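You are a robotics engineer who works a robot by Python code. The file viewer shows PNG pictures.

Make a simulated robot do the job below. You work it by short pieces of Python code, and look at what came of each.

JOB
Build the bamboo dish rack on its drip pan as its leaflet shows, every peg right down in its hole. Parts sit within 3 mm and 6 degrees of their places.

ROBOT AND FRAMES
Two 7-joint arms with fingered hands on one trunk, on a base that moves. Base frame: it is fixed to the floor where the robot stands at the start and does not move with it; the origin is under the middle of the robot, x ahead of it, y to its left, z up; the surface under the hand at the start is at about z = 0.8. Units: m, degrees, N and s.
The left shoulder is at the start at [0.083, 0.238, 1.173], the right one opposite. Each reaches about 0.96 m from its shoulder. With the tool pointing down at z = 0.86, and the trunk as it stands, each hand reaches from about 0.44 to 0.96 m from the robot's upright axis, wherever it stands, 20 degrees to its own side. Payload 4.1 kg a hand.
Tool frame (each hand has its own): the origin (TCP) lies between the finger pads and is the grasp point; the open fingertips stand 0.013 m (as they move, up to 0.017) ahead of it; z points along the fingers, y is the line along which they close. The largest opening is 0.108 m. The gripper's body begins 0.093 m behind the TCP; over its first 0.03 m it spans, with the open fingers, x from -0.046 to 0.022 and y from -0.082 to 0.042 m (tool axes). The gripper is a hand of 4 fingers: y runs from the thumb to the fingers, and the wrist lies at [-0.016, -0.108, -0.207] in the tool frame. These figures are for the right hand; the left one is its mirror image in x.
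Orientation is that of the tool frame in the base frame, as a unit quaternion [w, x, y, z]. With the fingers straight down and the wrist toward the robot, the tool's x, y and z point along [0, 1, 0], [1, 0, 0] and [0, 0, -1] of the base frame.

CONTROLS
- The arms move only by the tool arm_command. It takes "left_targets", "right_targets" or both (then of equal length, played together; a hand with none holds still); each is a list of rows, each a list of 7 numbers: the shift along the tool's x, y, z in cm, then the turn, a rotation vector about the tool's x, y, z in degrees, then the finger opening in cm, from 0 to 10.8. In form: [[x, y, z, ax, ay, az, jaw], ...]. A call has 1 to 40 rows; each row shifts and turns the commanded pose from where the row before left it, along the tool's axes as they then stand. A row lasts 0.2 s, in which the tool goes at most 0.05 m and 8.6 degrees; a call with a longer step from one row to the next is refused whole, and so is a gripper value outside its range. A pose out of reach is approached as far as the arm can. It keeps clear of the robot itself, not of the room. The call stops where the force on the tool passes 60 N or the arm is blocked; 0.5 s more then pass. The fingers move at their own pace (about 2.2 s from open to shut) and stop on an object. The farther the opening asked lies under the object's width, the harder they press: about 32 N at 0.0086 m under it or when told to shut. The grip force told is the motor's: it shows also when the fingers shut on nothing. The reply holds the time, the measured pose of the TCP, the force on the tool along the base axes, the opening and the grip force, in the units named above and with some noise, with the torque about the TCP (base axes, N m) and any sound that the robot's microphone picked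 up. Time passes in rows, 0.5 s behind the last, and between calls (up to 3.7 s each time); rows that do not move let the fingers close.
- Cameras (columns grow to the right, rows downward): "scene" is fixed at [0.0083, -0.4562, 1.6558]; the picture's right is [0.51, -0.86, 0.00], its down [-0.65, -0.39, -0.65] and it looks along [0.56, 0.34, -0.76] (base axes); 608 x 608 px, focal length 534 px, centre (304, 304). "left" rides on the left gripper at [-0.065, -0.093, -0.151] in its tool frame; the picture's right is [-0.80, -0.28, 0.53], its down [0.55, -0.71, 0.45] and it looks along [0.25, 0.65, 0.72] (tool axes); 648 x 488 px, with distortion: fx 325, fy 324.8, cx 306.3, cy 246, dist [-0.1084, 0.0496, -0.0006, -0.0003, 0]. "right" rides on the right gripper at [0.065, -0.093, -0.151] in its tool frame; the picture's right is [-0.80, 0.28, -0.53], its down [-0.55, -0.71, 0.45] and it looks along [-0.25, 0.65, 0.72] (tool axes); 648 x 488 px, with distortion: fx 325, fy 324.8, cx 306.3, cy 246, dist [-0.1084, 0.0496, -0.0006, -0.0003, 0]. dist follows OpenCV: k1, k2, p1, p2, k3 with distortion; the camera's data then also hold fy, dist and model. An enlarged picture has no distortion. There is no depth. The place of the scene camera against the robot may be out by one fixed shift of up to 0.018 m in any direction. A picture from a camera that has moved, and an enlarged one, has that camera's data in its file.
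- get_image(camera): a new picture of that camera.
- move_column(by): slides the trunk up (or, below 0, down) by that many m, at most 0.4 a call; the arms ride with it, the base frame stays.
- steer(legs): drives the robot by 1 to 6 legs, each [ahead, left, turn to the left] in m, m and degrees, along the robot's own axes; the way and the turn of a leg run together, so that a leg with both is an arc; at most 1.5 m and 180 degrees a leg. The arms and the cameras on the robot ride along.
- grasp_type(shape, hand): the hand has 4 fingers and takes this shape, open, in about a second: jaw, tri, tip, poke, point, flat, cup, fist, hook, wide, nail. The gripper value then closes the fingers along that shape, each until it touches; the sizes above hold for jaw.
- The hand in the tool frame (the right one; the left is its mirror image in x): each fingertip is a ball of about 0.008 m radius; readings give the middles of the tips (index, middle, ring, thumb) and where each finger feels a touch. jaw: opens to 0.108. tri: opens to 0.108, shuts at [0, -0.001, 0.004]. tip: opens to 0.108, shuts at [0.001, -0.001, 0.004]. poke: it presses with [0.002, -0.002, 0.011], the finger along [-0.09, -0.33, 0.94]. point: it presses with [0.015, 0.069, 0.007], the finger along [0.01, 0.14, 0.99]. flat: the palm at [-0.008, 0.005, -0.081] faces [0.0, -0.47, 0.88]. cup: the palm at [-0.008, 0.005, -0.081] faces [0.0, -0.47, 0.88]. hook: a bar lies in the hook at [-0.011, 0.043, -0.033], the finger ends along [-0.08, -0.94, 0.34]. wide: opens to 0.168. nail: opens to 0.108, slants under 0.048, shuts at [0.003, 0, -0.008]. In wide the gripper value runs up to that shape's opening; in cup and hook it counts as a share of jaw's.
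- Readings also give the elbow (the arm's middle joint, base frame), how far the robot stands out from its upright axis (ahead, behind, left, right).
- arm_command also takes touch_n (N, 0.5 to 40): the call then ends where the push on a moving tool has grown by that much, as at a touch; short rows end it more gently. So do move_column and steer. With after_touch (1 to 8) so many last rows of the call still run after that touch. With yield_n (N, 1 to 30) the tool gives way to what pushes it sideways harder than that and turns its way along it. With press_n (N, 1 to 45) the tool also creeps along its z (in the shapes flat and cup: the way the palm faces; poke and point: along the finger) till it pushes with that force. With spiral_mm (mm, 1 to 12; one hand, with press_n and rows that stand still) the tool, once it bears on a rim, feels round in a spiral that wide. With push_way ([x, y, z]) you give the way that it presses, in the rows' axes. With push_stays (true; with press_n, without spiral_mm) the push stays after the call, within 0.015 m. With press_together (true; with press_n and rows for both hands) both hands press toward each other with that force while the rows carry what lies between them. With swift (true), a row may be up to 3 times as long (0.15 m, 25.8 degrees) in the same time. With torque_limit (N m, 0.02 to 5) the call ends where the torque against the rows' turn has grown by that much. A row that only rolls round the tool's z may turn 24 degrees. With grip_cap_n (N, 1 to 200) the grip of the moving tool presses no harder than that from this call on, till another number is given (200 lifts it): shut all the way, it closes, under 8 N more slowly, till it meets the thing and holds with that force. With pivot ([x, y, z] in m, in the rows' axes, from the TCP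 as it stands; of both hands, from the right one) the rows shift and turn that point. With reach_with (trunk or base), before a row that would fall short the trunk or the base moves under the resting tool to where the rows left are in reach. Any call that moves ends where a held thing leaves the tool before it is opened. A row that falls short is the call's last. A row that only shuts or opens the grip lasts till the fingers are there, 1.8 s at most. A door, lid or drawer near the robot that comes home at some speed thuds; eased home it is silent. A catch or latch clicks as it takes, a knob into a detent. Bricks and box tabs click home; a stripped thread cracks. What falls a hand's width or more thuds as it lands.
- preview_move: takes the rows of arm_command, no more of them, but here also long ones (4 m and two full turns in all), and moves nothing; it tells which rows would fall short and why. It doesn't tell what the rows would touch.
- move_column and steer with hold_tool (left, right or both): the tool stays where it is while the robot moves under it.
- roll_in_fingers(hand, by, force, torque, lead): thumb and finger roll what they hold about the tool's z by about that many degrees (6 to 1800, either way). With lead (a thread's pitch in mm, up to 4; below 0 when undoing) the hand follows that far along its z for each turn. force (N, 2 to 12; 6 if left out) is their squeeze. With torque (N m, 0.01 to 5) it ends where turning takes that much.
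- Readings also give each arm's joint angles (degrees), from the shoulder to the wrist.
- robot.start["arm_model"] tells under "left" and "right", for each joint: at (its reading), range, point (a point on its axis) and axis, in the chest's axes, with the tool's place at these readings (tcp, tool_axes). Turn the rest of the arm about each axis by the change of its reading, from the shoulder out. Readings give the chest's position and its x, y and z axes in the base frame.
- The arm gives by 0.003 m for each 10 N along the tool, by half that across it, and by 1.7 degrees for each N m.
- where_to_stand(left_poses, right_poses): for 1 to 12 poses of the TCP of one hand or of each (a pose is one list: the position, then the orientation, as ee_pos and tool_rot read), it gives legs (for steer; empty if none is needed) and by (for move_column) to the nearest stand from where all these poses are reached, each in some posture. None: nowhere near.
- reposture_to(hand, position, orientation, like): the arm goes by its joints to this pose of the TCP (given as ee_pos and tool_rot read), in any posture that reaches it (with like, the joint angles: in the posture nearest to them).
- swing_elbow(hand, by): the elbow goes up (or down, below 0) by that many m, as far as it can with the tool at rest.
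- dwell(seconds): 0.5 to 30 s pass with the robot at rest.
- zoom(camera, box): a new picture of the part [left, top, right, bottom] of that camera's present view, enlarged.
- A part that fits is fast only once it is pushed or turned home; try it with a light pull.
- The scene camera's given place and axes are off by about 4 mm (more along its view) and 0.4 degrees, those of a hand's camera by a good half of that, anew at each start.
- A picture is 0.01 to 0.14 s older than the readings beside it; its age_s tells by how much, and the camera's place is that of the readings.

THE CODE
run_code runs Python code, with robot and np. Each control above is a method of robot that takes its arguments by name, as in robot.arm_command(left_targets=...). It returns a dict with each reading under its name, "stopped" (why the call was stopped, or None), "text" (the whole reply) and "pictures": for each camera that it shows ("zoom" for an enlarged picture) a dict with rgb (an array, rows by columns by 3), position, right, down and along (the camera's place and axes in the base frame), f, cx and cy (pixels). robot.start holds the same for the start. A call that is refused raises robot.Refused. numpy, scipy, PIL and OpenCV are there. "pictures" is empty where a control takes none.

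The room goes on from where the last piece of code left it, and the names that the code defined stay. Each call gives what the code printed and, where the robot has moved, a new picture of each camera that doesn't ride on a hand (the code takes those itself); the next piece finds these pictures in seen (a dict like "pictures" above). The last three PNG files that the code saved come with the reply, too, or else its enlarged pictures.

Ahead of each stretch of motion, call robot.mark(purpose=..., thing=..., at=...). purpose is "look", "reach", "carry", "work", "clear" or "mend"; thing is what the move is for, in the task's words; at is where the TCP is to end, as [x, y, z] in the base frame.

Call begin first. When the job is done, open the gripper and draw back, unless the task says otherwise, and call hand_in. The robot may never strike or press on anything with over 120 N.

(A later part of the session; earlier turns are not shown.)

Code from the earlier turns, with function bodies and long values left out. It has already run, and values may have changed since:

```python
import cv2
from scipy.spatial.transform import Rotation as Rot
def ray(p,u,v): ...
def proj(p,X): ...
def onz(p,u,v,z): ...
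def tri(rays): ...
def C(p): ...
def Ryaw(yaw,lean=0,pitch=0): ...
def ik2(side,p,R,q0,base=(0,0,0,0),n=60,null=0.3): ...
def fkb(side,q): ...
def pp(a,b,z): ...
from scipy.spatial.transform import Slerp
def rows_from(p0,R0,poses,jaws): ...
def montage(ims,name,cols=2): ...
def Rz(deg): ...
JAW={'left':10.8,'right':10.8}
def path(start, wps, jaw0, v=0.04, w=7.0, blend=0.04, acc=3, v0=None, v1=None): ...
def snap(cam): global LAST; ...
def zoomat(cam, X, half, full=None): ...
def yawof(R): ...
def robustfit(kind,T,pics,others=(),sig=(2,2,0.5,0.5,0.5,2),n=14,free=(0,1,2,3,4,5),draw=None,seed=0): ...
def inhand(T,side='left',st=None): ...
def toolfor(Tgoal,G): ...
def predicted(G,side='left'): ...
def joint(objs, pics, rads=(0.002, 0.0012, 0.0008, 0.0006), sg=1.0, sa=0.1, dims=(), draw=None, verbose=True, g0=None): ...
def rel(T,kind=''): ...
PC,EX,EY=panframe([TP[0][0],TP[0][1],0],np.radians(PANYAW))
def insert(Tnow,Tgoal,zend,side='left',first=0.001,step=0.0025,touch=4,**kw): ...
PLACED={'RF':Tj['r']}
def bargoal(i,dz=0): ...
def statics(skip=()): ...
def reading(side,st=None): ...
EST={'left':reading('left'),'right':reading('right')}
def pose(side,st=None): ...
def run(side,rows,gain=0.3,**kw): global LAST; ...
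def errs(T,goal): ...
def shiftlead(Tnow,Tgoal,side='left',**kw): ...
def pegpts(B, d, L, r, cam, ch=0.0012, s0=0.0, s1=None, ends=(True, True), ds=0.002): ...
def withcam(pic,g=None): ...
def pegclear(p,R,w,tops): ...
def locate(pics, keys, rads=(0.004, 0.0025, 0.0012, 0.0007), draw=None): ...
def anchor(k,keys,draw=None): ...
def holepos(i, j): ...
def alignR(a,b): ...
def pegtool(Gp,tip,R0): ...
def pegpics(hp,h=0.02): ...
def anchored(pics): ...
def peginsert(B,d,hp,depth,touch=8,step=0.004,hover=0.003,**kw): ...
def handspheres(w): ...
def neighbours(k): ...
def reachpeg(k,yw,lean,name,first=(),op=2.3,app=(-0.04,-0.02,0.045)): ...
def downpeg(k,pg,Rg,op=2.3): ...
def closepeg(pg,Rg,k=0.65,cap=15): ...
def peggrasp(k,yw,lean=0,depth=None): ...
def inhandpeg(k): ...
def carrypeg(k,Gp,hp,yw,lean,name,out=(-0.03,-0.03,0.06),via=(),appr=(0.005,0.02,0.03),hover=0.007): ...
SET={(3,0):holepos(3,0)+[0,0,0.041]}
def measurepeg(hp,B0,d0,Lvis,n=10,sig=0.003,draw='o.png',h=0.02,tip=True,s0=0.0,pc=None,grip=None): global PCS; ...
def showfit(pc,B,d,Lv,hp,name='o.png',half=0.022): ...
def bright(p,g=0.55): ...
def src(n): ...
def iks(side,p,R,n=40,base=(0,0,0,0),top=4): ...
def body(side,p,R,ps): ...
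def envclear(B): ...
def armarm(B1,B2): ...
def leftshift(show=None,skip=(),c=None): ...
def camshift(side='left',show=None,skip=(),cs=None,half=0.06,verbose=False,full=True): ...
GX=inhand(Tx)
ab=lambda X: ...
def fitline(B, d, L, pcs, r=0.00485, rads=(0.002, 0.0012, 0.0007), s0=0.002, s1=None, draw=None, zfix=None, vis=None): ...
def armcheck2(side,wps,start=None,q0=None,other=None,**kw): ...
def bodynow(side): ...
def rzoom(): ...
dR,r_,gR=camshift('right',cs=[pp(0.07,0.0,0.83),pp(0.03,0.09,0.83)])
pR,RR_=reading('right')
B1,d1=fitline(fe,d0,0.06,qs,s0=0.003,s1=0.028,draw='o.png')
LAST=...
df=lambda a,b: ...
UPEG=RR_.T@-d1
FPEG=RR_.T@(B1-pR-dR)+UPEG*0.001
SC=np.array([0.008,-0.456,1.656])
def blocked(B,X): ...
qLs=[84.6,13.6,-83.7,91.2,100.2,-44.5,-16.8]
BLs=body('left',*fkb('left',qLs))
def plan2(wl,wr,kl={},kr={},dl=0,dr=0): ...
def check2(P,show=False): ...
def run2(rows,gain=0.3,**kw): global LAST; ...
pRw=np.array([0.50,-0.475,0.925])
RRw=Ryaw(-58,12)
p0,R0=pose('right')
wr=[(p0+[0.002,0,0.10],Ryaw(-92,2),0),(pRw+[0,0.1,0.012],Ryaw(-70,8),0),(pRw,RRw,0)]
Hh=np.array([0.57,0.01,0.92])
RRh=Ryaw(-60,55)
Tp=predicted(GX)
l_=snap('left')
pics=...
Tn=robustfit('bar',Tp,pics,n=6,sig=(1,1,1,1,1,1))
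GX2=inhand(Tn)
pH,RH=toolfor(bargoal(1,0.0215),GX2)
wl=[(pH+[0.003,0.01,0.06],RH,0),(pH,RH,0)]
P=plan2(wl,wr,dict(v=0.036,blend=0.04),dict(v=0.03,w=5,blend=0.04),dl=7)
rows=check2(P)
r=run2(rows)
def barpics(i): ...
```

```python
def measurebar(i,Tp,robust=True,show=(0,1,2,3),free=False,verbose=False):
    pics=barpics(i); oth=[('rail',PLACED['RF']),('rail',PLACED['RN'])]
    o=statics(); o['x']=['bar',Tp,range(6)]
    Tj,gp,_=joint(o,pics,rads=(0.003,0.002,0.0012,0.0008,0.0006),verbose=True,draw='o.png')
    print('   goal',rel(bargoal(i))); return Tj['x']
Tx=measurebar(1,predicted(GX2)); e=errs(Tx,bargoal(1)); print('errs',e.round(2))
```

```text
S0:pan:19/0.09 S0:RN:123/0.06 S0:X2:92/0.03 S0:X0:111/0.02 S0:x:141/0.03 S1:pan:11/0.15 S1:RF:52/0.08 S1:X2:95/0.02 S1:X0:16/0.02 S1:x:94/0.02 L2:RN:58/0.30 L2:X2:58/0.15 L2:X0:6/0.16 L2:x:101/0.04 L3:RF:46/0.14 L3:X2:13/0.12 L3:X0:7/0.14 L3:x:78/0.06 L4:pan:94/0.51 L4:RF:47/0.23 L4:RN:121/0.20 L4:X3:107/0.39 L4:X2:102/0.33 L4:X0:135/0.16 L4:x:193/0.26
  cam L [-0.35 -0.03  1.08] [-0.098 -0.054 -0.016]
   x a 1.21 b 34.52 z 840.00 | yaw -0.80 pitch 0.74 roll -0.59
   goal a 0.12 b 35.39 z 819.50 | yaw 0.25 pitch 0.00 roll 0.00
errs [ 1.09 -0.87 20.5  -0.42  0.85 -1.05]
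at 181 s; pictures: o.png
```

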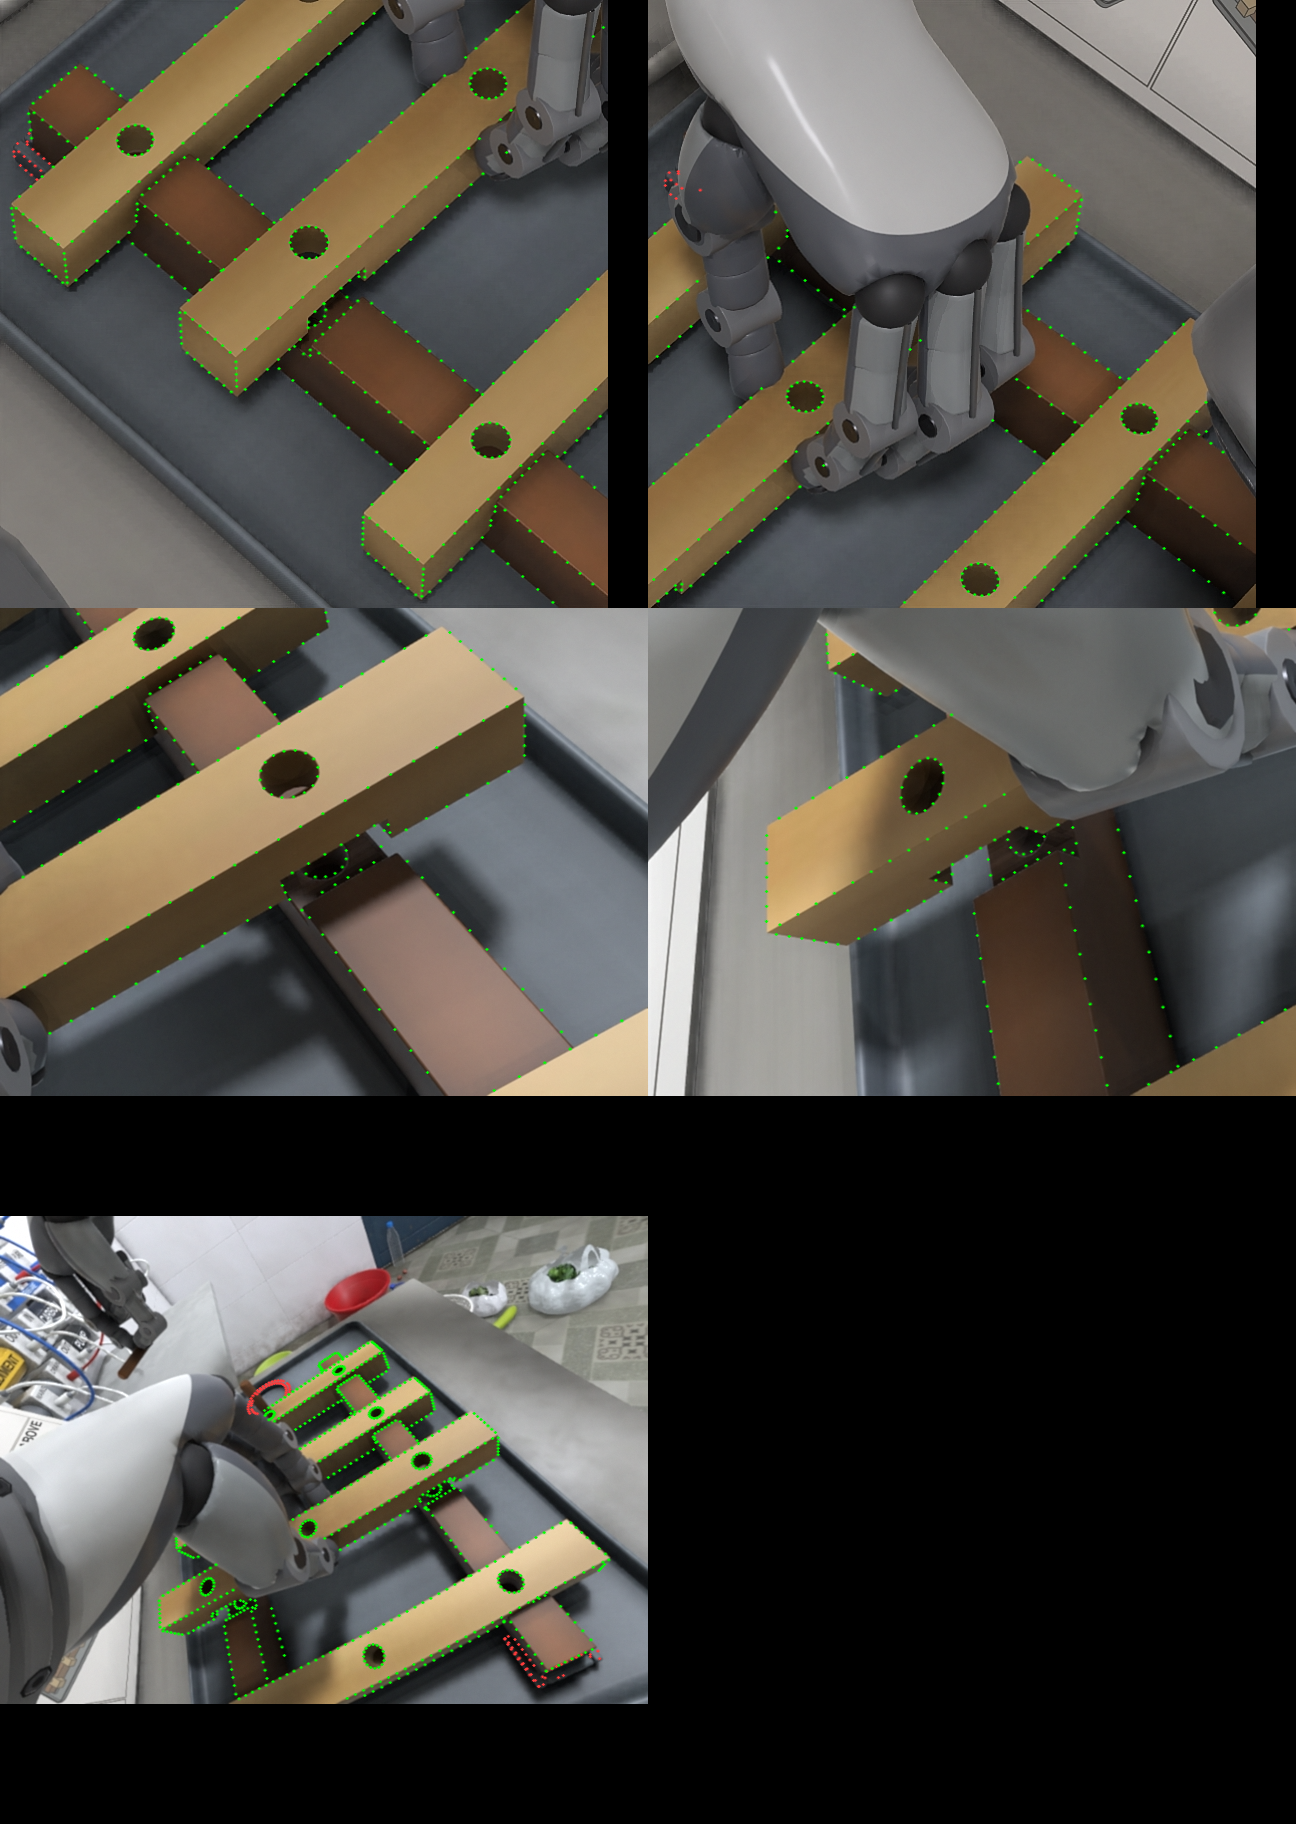

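```python
shiftlead(Tx,bargoal(1,0.0103))
Tx=measurebar(1,bargoal(1,0.0103)); e=errs(Tx,bargoal(1)); print('errs',e.round(2)); za=rzoom()
if np.abs(e[:2]).max()<1.6 and np.abs(e[3:]).max()<1.0:
    g=bargoal(1); G_=insert(Tx,g,g[0][2]-0.0015,first=0.0,touch=6,step=0.003)
    Tx=measurebar(1,bargoal(1,max(0,predicted(G_)[0][2]-g[0][2]))); e=errs(Tx,bargoal(1)); print('errs',e.round(2))
montage(barpics(1)[:1]+barpics(1)[2:3]+[za,rzoom()],'o.png')
```

```text
t 182.5 stop None pos [ 0.4765 -0.2351  0.851 ] yaw -104.56 z [-0.121  0.014 -0.993] F [0.0, 0.0, -1.3] T [-0.02, 0.0, 0.0] w 0.0187 grip 11.6 q [85.3, 14.2, -83.8, 92.0, 100.8, -43.6, -16.2]
    left_touch: [[-0.0096, 0.0104, 0.0037], [0.0099, 0.0098, 0.0045], [0.0267, 0.0072, 0.0003], [0.0015, -0.013, 0.0026]]
    right_touch: [[0.0008, 0.0041, -0.0024], -, -, [-0.0015, -0.0044, -0.0027]]
    left joints allow a turn about the tool's z of: [80.0, -160.0]
   reading-cmd mm [-0.1  0.3  0.9]
S0:pan:19/0.07 S0:RN:117/0.09 S0:X2:92/0.02 S0:X0:109/0.02 S0:x:142/0.03 S1:pan:9/0.14 S1:RF:50/0.08 S1:X2:95/0.02 S1:X0:10/0.03 S1:x:85/0.02 L2:RN:56/0.28 L2:X3:3/0.17 L2:X2:60/0.15 L2:X0:6/0.21 L2:x:102/0.05 L3:RF:37/0.10 L3:X2:9/0.09 L3:X0:7/0.20 L3:x:78/0.06 L4:pan:84/0.64 L4:RF:36/0.21 L4:RN:123/0.21 L4:X3:111/0.41 L4:X2:99/0.32 L4:X0:135/0.15 L4:x:188/0.19
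  cam L [ 0.43 -0.35  1.29] [-0.212 -0.072 -0.09 ]
   x a -0.72 b 35.81 z 829.29 | yaw 0.42 pitch 1.23 roll 0.24
   goal a 0.12 b 35.39 z 819.50 | yaw 0.25 pitch 0.00 roll 0.00
errs [-0.84  0.42  9.79  0.48  1.15  0.16]
at 183 s; pictures: scene, o.png
```

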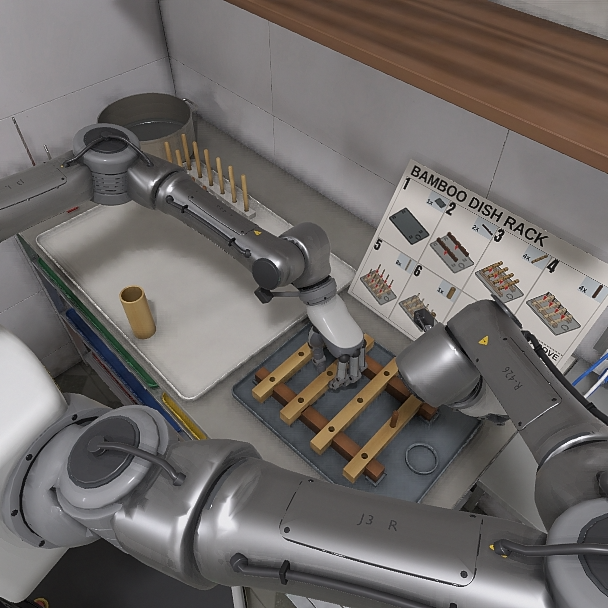

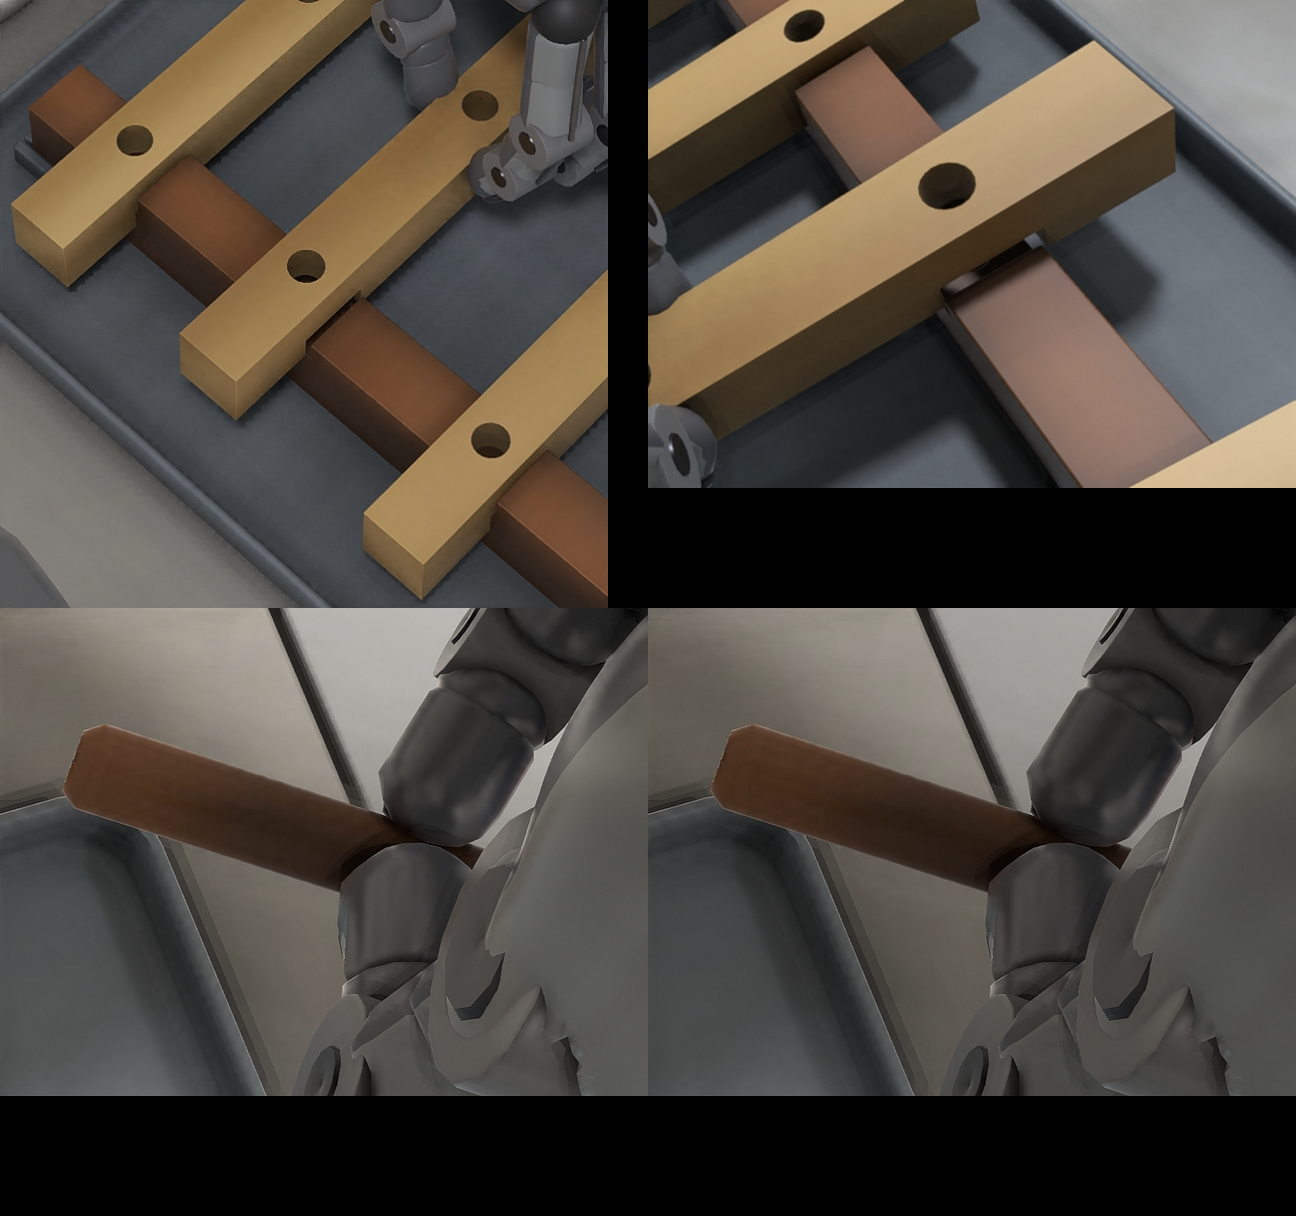

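```python
g=bargoal(1); G_=insert(Tx,(g[0]-EX*0.0002,g[1]),g[0][2]-0.0015,first=0.0,touch=6,step=0.003)
Tx=measurebar(1,bargoal(1,max(0,predicted(G_)[0][2]-g[0][2]))); e=errs(Tx,bargoal(1)); print('errs',e.round(2))
pics=barpics(1); montage([pics[0],pics[1],pics[2],rzoom()],'o.png')
```

```text
t 184.2 stop None pos [ 0.4767 -0.2353  0.8402] yaw -104.54 z [-0.101  0.001 -0.995] F [0.9, 1.4, 2.2] T [-0.02, 0.0, 0.0] w 0.0189 grip 11.5 q [84.5, 14.0, -84.9, 92.3, 98.4, -42.0, -15.7]
    left_touch: [[-0.0083, 0.0088, 0.0045], [0.0103, 0.0079, 0.0041], [0.0271, 0.0076, 0.0002], [0.0008, -0.0134, 0.0021]]
    right_touch: [[0.0011, 0.0037, -0.0023], -, -, [-0.0009, -0.0039, -0.0023]]
    left joints allow a turn about the tool's z of: [80.0, -10.0]
   reading-cmd mm [0.  0.3 1.2]
   part by readings a -0.10 b 35.47 z 818.35 | yaw 0.29 pitch 0.02 roll -0.05
S0:pan:19/0.12 S0:RN:120/0.09 S0:X2:92/0.16 S0:X0:111/0.20 S0:x:131/0.04 S1:pan:13/0.16 S1:RF:46/0.09 S1:X2:95/0.23 S1:X0:9/0.23 S1:x:82/0.04 L2:RN:59/0.30 L2:X3:5/0.19 L2:X2:63/0.15 L2:X0:5/0.17 L2:x:101/0.06 L3:RF:37/0.19 L3:X2:5/0.06 L3:X0:7/0.12 L3:x:71/0.05 L4:pan:80/0.41 L4:RF:41/0.16 L4:RN:123/0.16 L4:X3:114/0.41 L4:X2:96/0.27 L4:X0:134/0.11 L4:x:170/0.23
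  cam L [-0.57 -0.52  2.36] [-0.098 -0.014 -0.077]
   x a 0.71 b 35.38 z 819.40 | yaw 0.47 pitch 0.05 roll -0.12
   goal a 0.12 b 35.39 z 819.50 | yaw 0.25 pitch 0.00 roll 0.00
errs [ 0.59 -0.01 -0.1  -0.11  0.07  0.21]
at 184 s; pictures: scene, o.png
```

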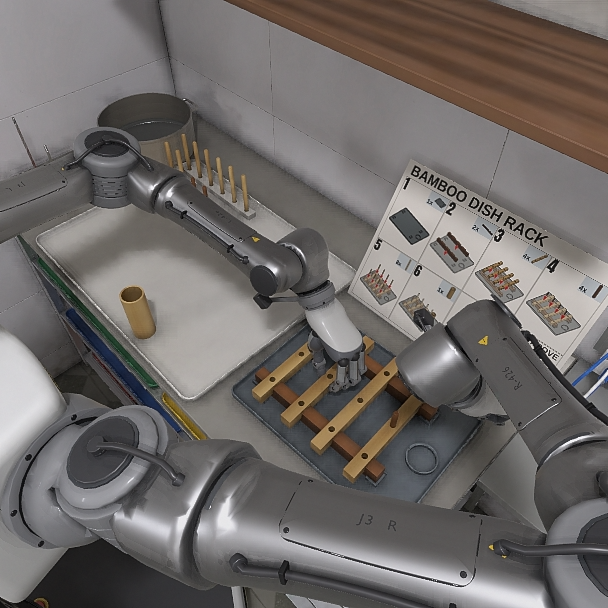

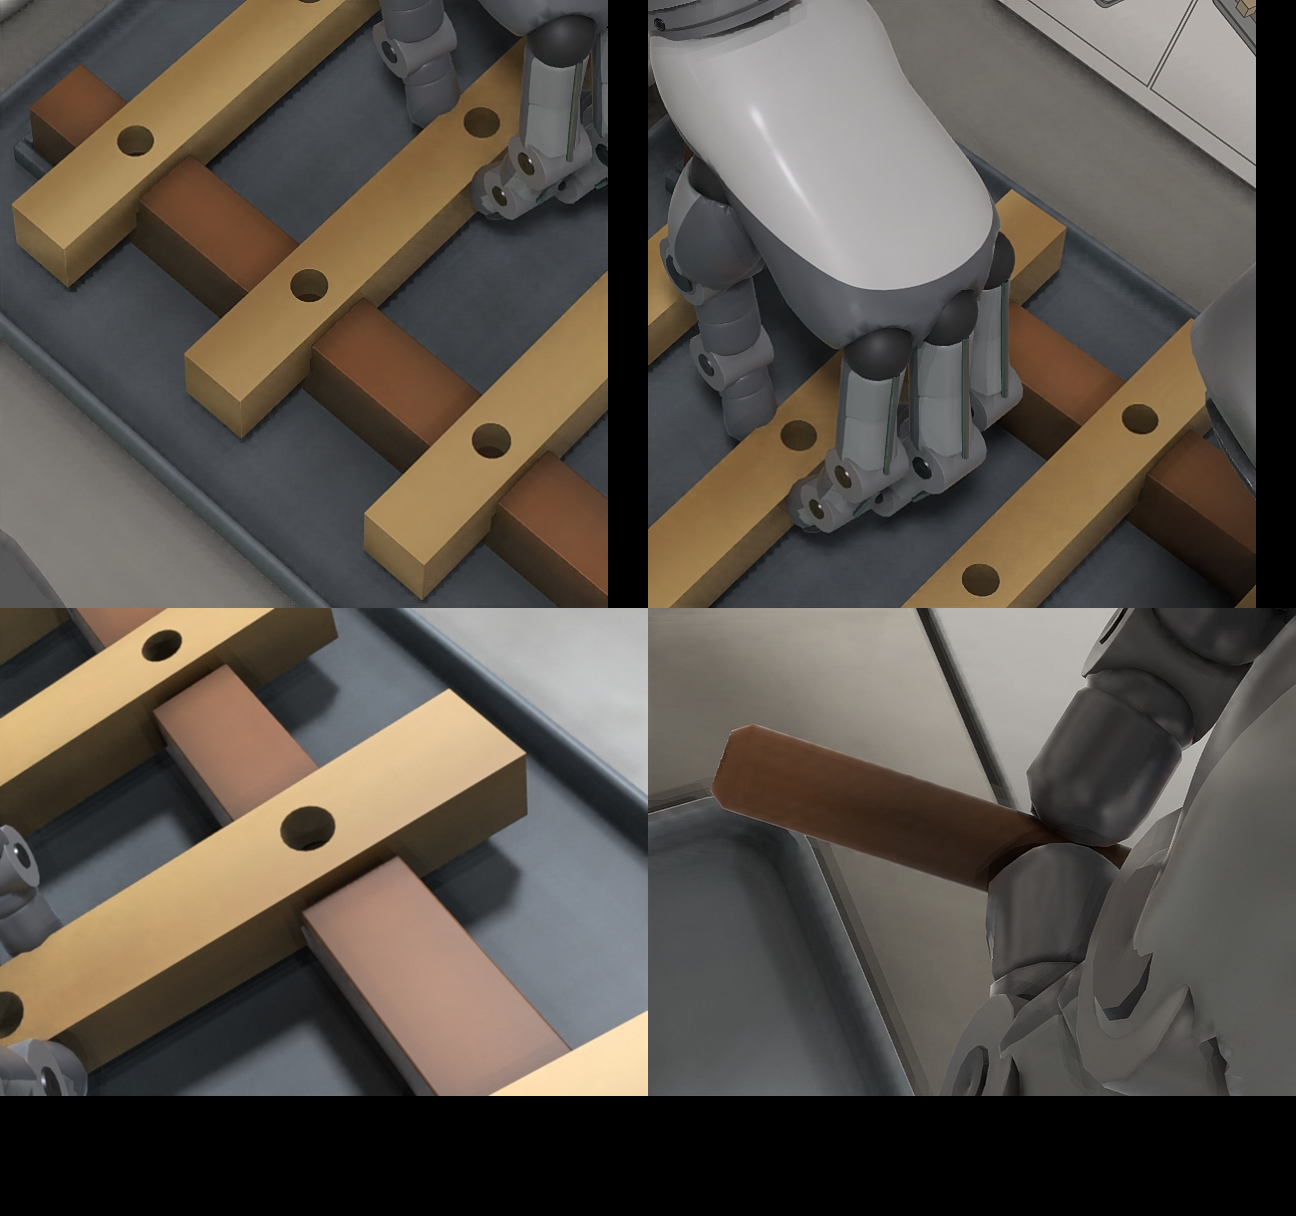

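```python
PLACED['X1']=(np.r_[Tx[0][:2],0.8197],Rz(yawof(Tx[1])))
dL,l_,gL=camshift('left',cs=[pp(-0.05,0.0,0.83),pp(-0.06,-0.09,0.83)],full=False)
pR,RR_=reading('right'); zl3=zoomat('left',pR+RR_@[0.012,0,0],0.035,l_); z3=rzoom(); zs3=zoomat('scene',pR,0.05)
montage([z3,zl3,zs3,snap('right')],'o.png')
```

```text
true - read at TCP mm [ 0.18 -2.41 -1.52] rot [ 0.01  0.06 -0.01]
at 184 s; pictures: o.png
```

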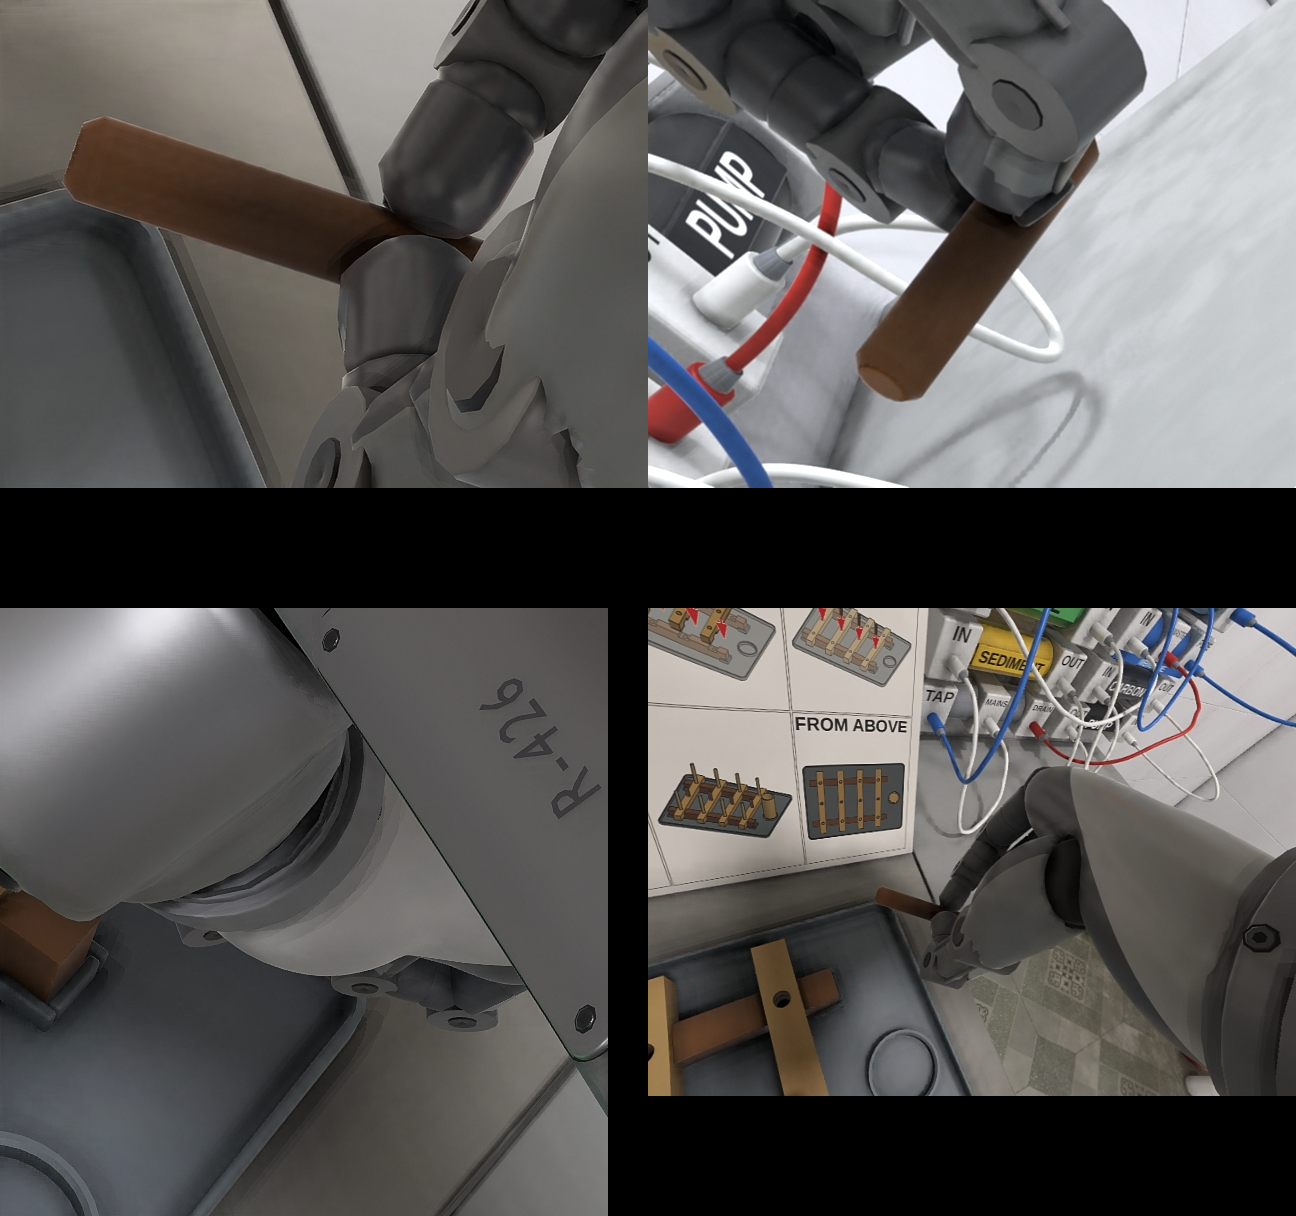

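```python
dR,r_,gR=camshift('right',cs=[pp(0.075,-0.10,0.83),pp(0.02,-0.15,0.82)],half=0.05)
qs=[withcam(z3,gR),withcam(zl3,gL)]
fe,e1=tri([ray(qs[0],72,156),ray(qs[1],881-648,383)]); print(ab(fe),e1)
c_=pR+dR+RR_@np.array([0.002,-0.0004,-0.002]); d0=(c_-fe)/np.linalg.norm(c_-fe)
B1,d1=fitline(fe,d0,0.06,qs,s0=0.003,s1=0.028,draw='o.png')
UPEG=RR_.T@-d1; FPEG=RR_.T@(B1-pR-dR)
print('free end in tool',(FPEG*1e3).round(1),'axis',UPEG.round(3),'grip point',((FPEG-UPEG*0.040)*1e3).round(1))
EST['right']=(pR+dR,RR_); EST['left']=(reading('left')[0]+dL,EST['left'][1])
```

```text
true - read at TCP mm [ 0.27 -1.45  0.99] rot [-0.15  0.11 -0.01]
[  93.9 -161.8  927. ] [9.603318496287383e-05, 9.60331849628003e-05]
line [ 0.532  -0.4483  0.9266] [-0.755 -0.656  0.007] [(0, 26, 0.06), (1, 26, 0.08)]
free end in tool [41.2 -5.6  9.2] axis [ 0.965 -0.152  0.213] grip point [2.6 0.4 0.7]
at 184 s; pictures: o.png
```

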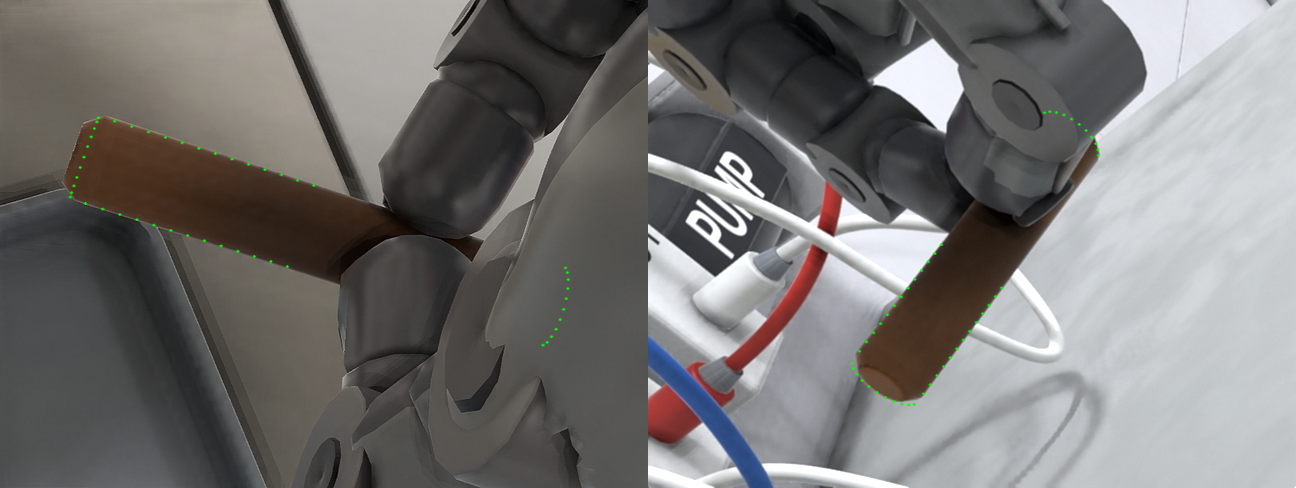

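```python
sp=withcam({**robot.start['pictures']['scene'],'cam':'S'})
print('tray corners',[onz(sp,u,v,0.8145).round(3) for u,v in ((190,400),(354,275),(36,240))])
PJ=np.array([0.0003,0.0015,0.004])
def handover(H,yw,ln,ro,depth=0.008):
    RRh=Ryaw(yw,ln); d=RRh@UPEG; F=np.array(H)+RRh@(FPEG-UPEG*0.001); R0_=Ryaw(ro); RL=alignR(R0_[:,2],-d)@R0_
    return RRh,d,F,RL,F-d*depth-RL@PJ
pl,Rl=pose('left')
for H,yw,ln,ro in (([0.58,-0.02,0.90],-62,52,-75),([0.60,-0.02,0.90],-68,50,-70),([0.60,-0.02,0.90],-68,45,-85)):
    H=np.array(H); RRh,d,F,RL,pLg=handover(H,yw,ln,ro); print(H,yw,ln,ro,d.round(2))
    slL=Slerp([0,1],Rot.from_matrix([Rl,RL]))
    wl=[(pl+[0,0,0.002],Rl,3.4),(pl+[0,0.003,0.07],Rl,3.4),(pLg+d*0.05+[-0.02,-0.02,0.02],slL(0.85).as_matrix(),2.6),(pLg+d*0.024,RL,2.4)]
    wr=[(np.array([0.57,-0.25,0.935]),Ryaw(yw,ln*0.45),0),(H+[0,-0.06,0.0],Ryaw(yw,ln*0.95),0),(H,RRh,0)]
    P=plan2(wl,wr,dict(v=0.04,w=6,blend=[0.001,0.04,0.04]),dict(v=0.03,w=4.5,blend=0.1),dl=0,dr=5); rows=check2(P)
```

```text
tray corners [array([ 0.325, -0.039,  0.814]), array([ 0.75 , -0.146,  0.814]), array([0.469, 0.527, 0.814])]
[ 0.58 -0.02  0.9 ] -62 52 -75 [0.6  0.49 0.63]
left margin 36 step 5 [ 53.  29. -31.  75. 117. -78. -19.] {'shelf': 0.158, 'wall': 0.188, 'cup': 0.14, 'pegs': 0.068, 'low': -0.026, 'leaf': 0.161}
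right margin 18 step 9 [ 108.   18. -117.  114. -134.   90.   32.] {'shelf': 0.053, 'wall': 0.249, 'cup': 0.091, 'pegs': 0.304, 'low': 0.004, 'leaf': 0.14}
arm-arm [0.12, 0.11, 0.1, 0.11, 0.15, 0.18, 0.2, 0.21, 0.22, 0.24, 0.24, 0.24, 0.23, 0.21, 0.2, 0.18, 0.17, 0.15, 0.13, 0.12, 0.11, 0.1, 0.08, 0.08, 0.07]
25 every row is in reach
left fingertips at the last pose, as now bent (base frame): [[0.612, -0.002, 0.948], [0.625, 0.0, 0.934], [0.64, 0.002, 0.925], [0.607, 0.028, 0.931]]
right fingertips at the last pose, as now bent (base frame): [[0.581, -0.028, 0.905], [0.531, -0.041, 0.929], [0.514, -0.048, 0.92], [0.57, -0.013, 0.906]]
[ 0.6  -0.02  0.9 ] -68 50 -70 [0.67 0.43 0.6 ]
left margin 33 step 5 [ 59.  27. -34.  64. 118. -82. -15.] {'shelf': 0.155, 'wall': 0.153, 'cup': 0.132, 'pegs': 0.055, 'low': -0.026, 'leaf': 0.148}
right margin 18 step 7 [ 106.   18. -114.  107. -129.   90.   27.] {'shelf': 0.053, 'wall': 0.25, 'cup': 0.076, 'pegs': 0.282, 'low': 0.005, 'leaf': 0.14}
arm-arm [0.12, 0.11, 0.09, 0.11, 0.14, 0.17, 0.19, 0.2, 0.21, 0.22, 0.23, 0.23, 0.23, 0.22, 0.2, 0.19, 0.17, 0.15, 0.13, 0.12, 0.11, 0.1, 0.09, 0.08, 0.08]
25 every row is in reach
left fingertips at the last pose, as now bent (base frame): [[0.637, -0.006, 0.945], [0.649, -0.003, 0.931], [0.662, 0.001, 0.92], [0.63, 0.026, 0.932]]
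right fingertips at the last pose, as now bent (base frame): [[0.6, -0.028, 0.905], [0.55, -0.036, 0.931], [0.532, -0.041, 0.923], [0.591, -0.012, 0.906]]
[ 0.6  -0.02  0.9 ] -68 45 -85 [0.72 0.45 0.53]
left margin 20 step 8 [ 64.  20. -31.  42. 125. -95. -36.] {'shelf': 0.16, 'wall': 0.126, 'cup': 0.107, 'pegs': 0.006, 'low': -0.025, 'leaf': 0.14}
right margin 19 step 7 [ 105.   20. -111.  106. -126.   89.   20.] {'shelf': 0.054, 'wall': 0.25, 'cup': 0.084, 'pegs': 0.28, 'low': 0.009, 'leaf': 0.14}
arm-arm [0.12, 0.11, 0.09, 0.12, 0.15, 0.18, 0.2, 0.22, 0.23, 0.24, 0.24, 0.24, 0.23, 0.21, 0.19, 0.18, 0.16, 0.14, 0.12, 0.11, 0.1, 0.08, 0.08, 0.07]
24 every row is in reach
left fingertips at the last pose, as now bent (base frame): [[0.638, -0.003, 0.944], [0.65, -0.004, 0.93], [0.664, -0.005, 0.919], [0.636, 0.026, 0.924]]
right fingertips at the last pose, as now bent (base frame): [[0.601, -0.028, 0.906], [0.553, -0.035, 0.935], [0.534, -0.04, 0.929], [0.591, -0.011, 0.906]]
at 184 s; pictures: scene
```

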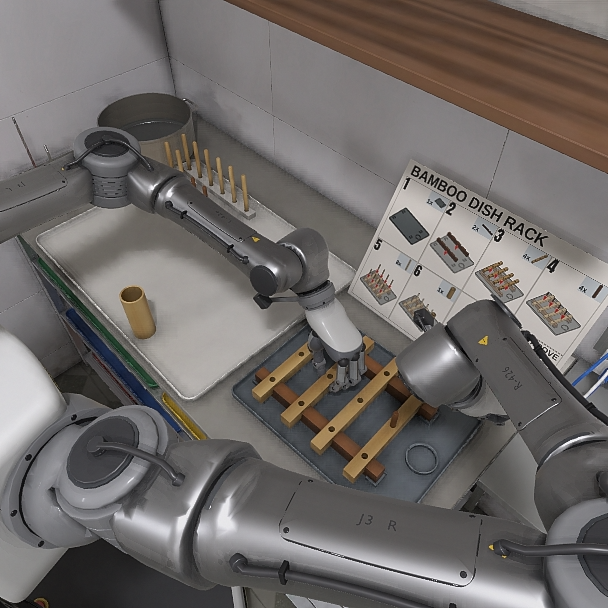

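```python
H,yw,ln,ro=np.array([0.57,-0.015,0.905]),-62,52,-68
RRh,d,F,RL,pLg=handover(H,yw,ln,ro); slL=Slerp([0,1],Rot.from_matrix([Rl,RL]))
JAW['left']=3.4
wl=[(pl+[0,0.002,0.07],Rl,3.4),(pLg+d*0.05+[-0.02,-0.02,0.02],slL(0.85).as_matrix(),2.6),(pLg+d*0.026,RL,2.4)]
wr=[(np.array([0.565,-0.25,0.935]),Ryaw(yw,ln*0.45),0),(H+[0,-0.06,0.0],Ryaw(yw,ln*0.95),0),(H,RRh,0)]
P=plan2(wl,wr,dict(v=0.036,w=5.5,blend=[0.035,0.04]),dict(v=0.03,w=4.5,blend=0.1,acc=4),dl=0,dr=2); rows=check2(P)
robot.mark(purpose='mend',thing='short peg, handed from the right hand to the left',at=pLg.tolist())
r=run('left',[[0,0,0,0,0,0,3.4]],gain=0)
r=run2(rows)
l_=snap('left'); z4=rzoom(); zl4=zoomat('left',F-d*0.015,0.035,l_); zs4=zoomat('scene',F-d*0.015,0.05)
montage([z4,zl4,zs4,l_],'o.png')
```

```text
left margin 36 step 4 [ 53.  35. -36.  82. 118. -71. -10.] {'shelf': 0.156, 'wall': 0.206, 'cup': 0.15, 'pegs': 0.093, 'low': -0.026, 'leaf': 0.167}
right margin 17 step 9 [ 109.   16. -117.  115. -132.   90.   34.] {'shelf': 0.052, 'wall': 0.25, 'cup': 0.092, 'pegs': 0.31, 'low': 0.008, 'leaf': 0.14}
arm-arm [0.12, 0.11, 0.09, 0.09, 0.1, 0.12, 0.12, 0.13, 0.13, 0.14, 0.14, 0.15, 0.16, 0.16, 0.16, 0.15, 0.13, 0.12, 0.11, 0.1, 0.09, 0.08, 0.08]
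23 every row is in reach
left fingertips at the last pose, as now bent (base frame): [[0.605, 0.003, 0.953], [0.617, 0.007, 0.939], [0.63, 0.011, 0.929], [0.596, 0.034, 0.939]]
right fingertips at the last pose, as now bent (base frame): [[0.571, -0.024, 0.91], [0.521, -0.037, 0.934], [0.504, -0.044, 0.925], [0.56, -0.008, 0.911]]
t 185.4 stop None pos [ 0.4765 -0.2359  0.8388] yaw -104.54 z [-0.101  0.001 -0.995] F [0.9, 0.3, 0.3] T [-0.03, -0.03, 0.0] w 0.0333 grip 0.2 q [84.4, 14.0, -85.0, 92.3, 98.3, -41.9, -15.7]
    left_mean force: [-0.09, -0.12, 0.98]
    right_mean force: [-0.15, 0.16, -0.02]
    right_touch: [[0.0012, 0.0035, -0.0027], -, -, [-0.0008, -0.0043, -0.0028]]
    left joints allow a turn about the tool's z of: [80.0, -10.0]
   reading-cmd mm [-0.4  1.8  0.1]
left pos [0.6064 0.0184 0.9458] reading-cmd mm [-1.5  1.5  0.9] F [0.0, -0.3, -0.6] w 0.0247 q [65.0, 44.2, -59.0, 81.9, 140.0, -58.6, -21.6] touch None
right pos [ 0.5698 -0.0142  0.9038] reading-cmd mm [-0.2  0.8 -1.2] F [0.0, 0.3, 0.5] w 0.0024 q [99.5, 22.4, -107.2, 116.6, -139.3, 99.5, 24.4] touch [[0.0005, 0.0051, -0.0021], None, None, [-0.0021, -0.0039, -0.0018]]
t 191.2 stop None []
at 191 s; pictures: scene, o.png
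```

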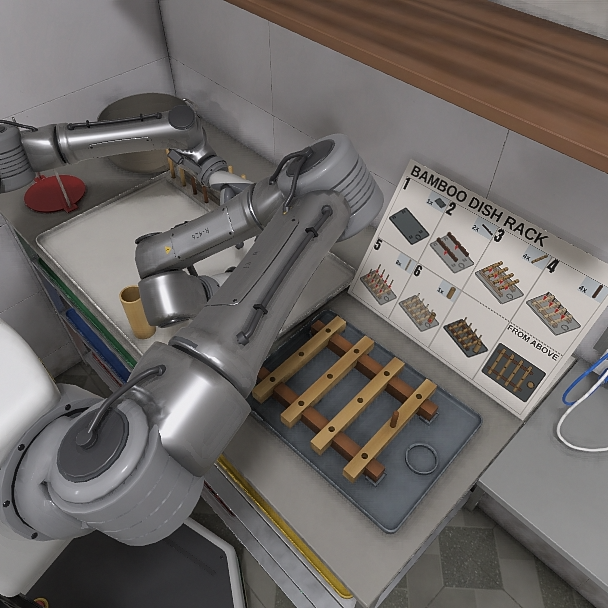

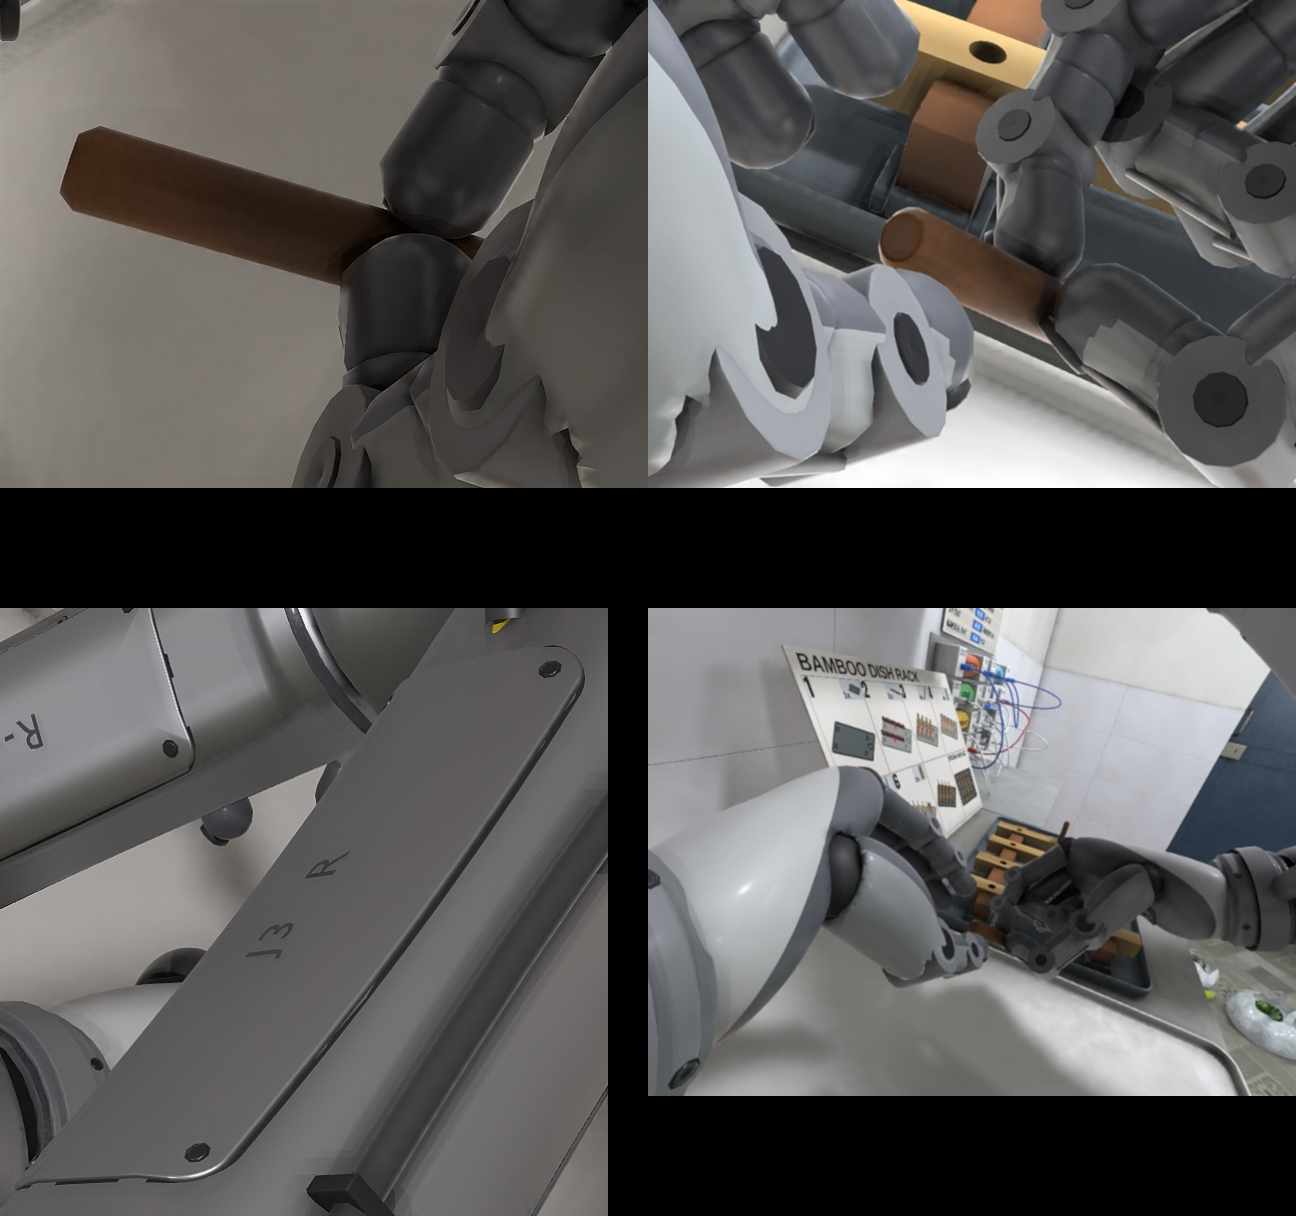

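```python
r_=snap('right'); pL,RL_=reading('left'); pR,RR_=reading('right')
zr5=zoomat('right',F+d*0.005,0.045,r_)
qs=[withcam(z4),withcam(zl4)]
fe,e1=tri([ray(qs[0],69,167),ray(qs[1],253,239)]); print('miss',e1,'vs predicted',((fe-(pR+RR_@(FPEG-UPEG*0.001)))*1e3).round(1))
B1,d1=fitline(fe,-RR_@UPEG,0.06,qs,s0=0.003,s1=0.028)
print('in right tool',(RR_.T@(B1-pR)*1e3).round(1),(RR_.T@-d1).round(3)); print('in left tool',(RL_.T@(B1-pL)*1e3).round(1),(RL_.T@d1).round(3))
ims=[]
for z_ in (zr5,zl4):
    q=withcam(z_); im=np.ascontiguousarray(np.clip(np.asarray(z_['rgb'])*1.5,0,255).astype(np.uint8))
    for X in [pL+RL_@t for t in np.array(LAST['left_fingertips'])]+[pR+RR_@t for t in np.array(LAST['right_fingertips'])[[0,3]]]:
        a=proj(q,X); cv2.circle(im,(int(a[0]),int(a[1])),int(0.0068*q['f']/((X-q['position'])@q['along'])),(255,0,0),1,cv2.LINE_AA)
    for a in proj(q,pegpts(B1,d1,0.058,0.00485,q['position'])[0]): cv2.circle(im,(int(a[0]),int(a[1])),1,(0,255,0),-1)
    ims.append(im)
montage(ims,'o.png'); print(LAST['left_fingertips'])
```

```text
miss [0.001375601165222767, 0.0013756011652225424] vs predicted [ 2.6  0.3 -2.4]
line [0.5992 0.0054 0.9268] [-0.617 -0.508 -0.601] [(0, 12, 0.09), (1, 19, 0.1)]
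in right tool [39.8 -3.5 13.5] [ 0.956 -0.16   0.246]
in left tool [ 7.4  3.4 22.7] [-0.036  0.012  0.999]
[[-0.008, 0.0198, 0.0036], [0.0099, 0.0194, 0.0039], [0.0266, 0.0199, 0.0], [0.0016, -0.0212, 0.0029]]
at 191 s; pictures: o.png
```

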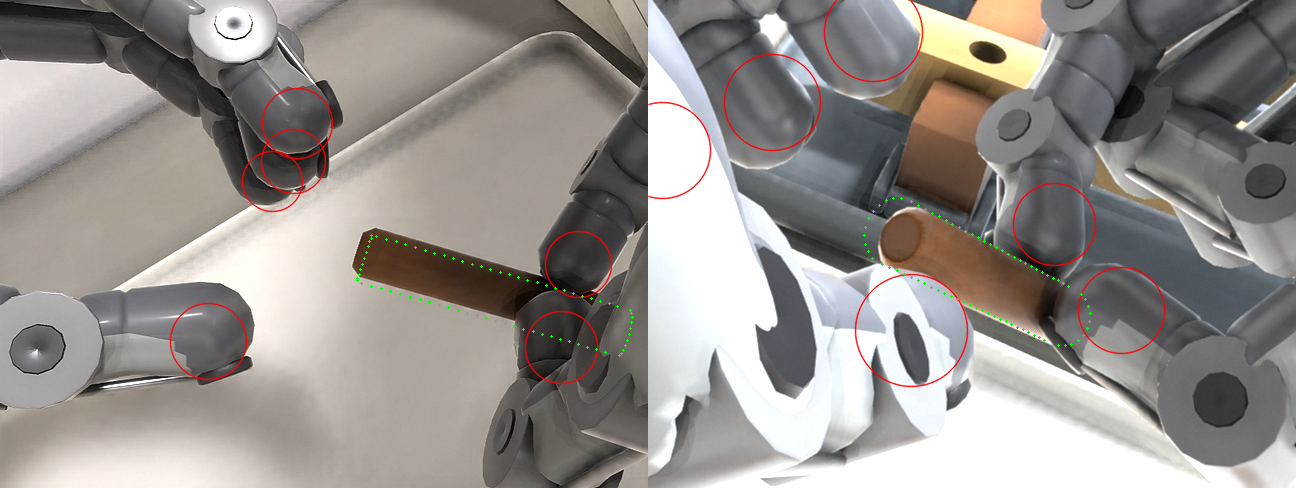

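```python
def big(p,c,half,gain=1.6,k=None,marks=()):
    k=k or 300/half; M=np.array([[k,0,300-c[0]*k],[0,k,300-c[1]*k]]); im=cv2.warpAffine(np.clip(np.asarray(p['rgb']).astype(float)**0.75*4.2,0,255).astype(np.uint8),M,(600,600),flags=cv2.INTER_CUBIC)
    for (u,v,r0) in marks: cv2.circle(im,(int((u*k+M[0,2])*16),int((v*k+M[1,2])*16)),int(r0*k*16),(255,0,0),1,cv2.LINE_AA,4)
    return im
mR=[(296,122,35),(290,160,33),(212,325,42)]; mL=[(223,46,52),(115,113,52)]
montage([big(zr5,(285,150),100,marks=mR),big(zr5,(215,325),100,marks=mR),big(zl4,(170,100),130,marks=mL),big(zl4,(270,300),130)],'o.png')
```

```text
at 191 s; pictures: o.png
```

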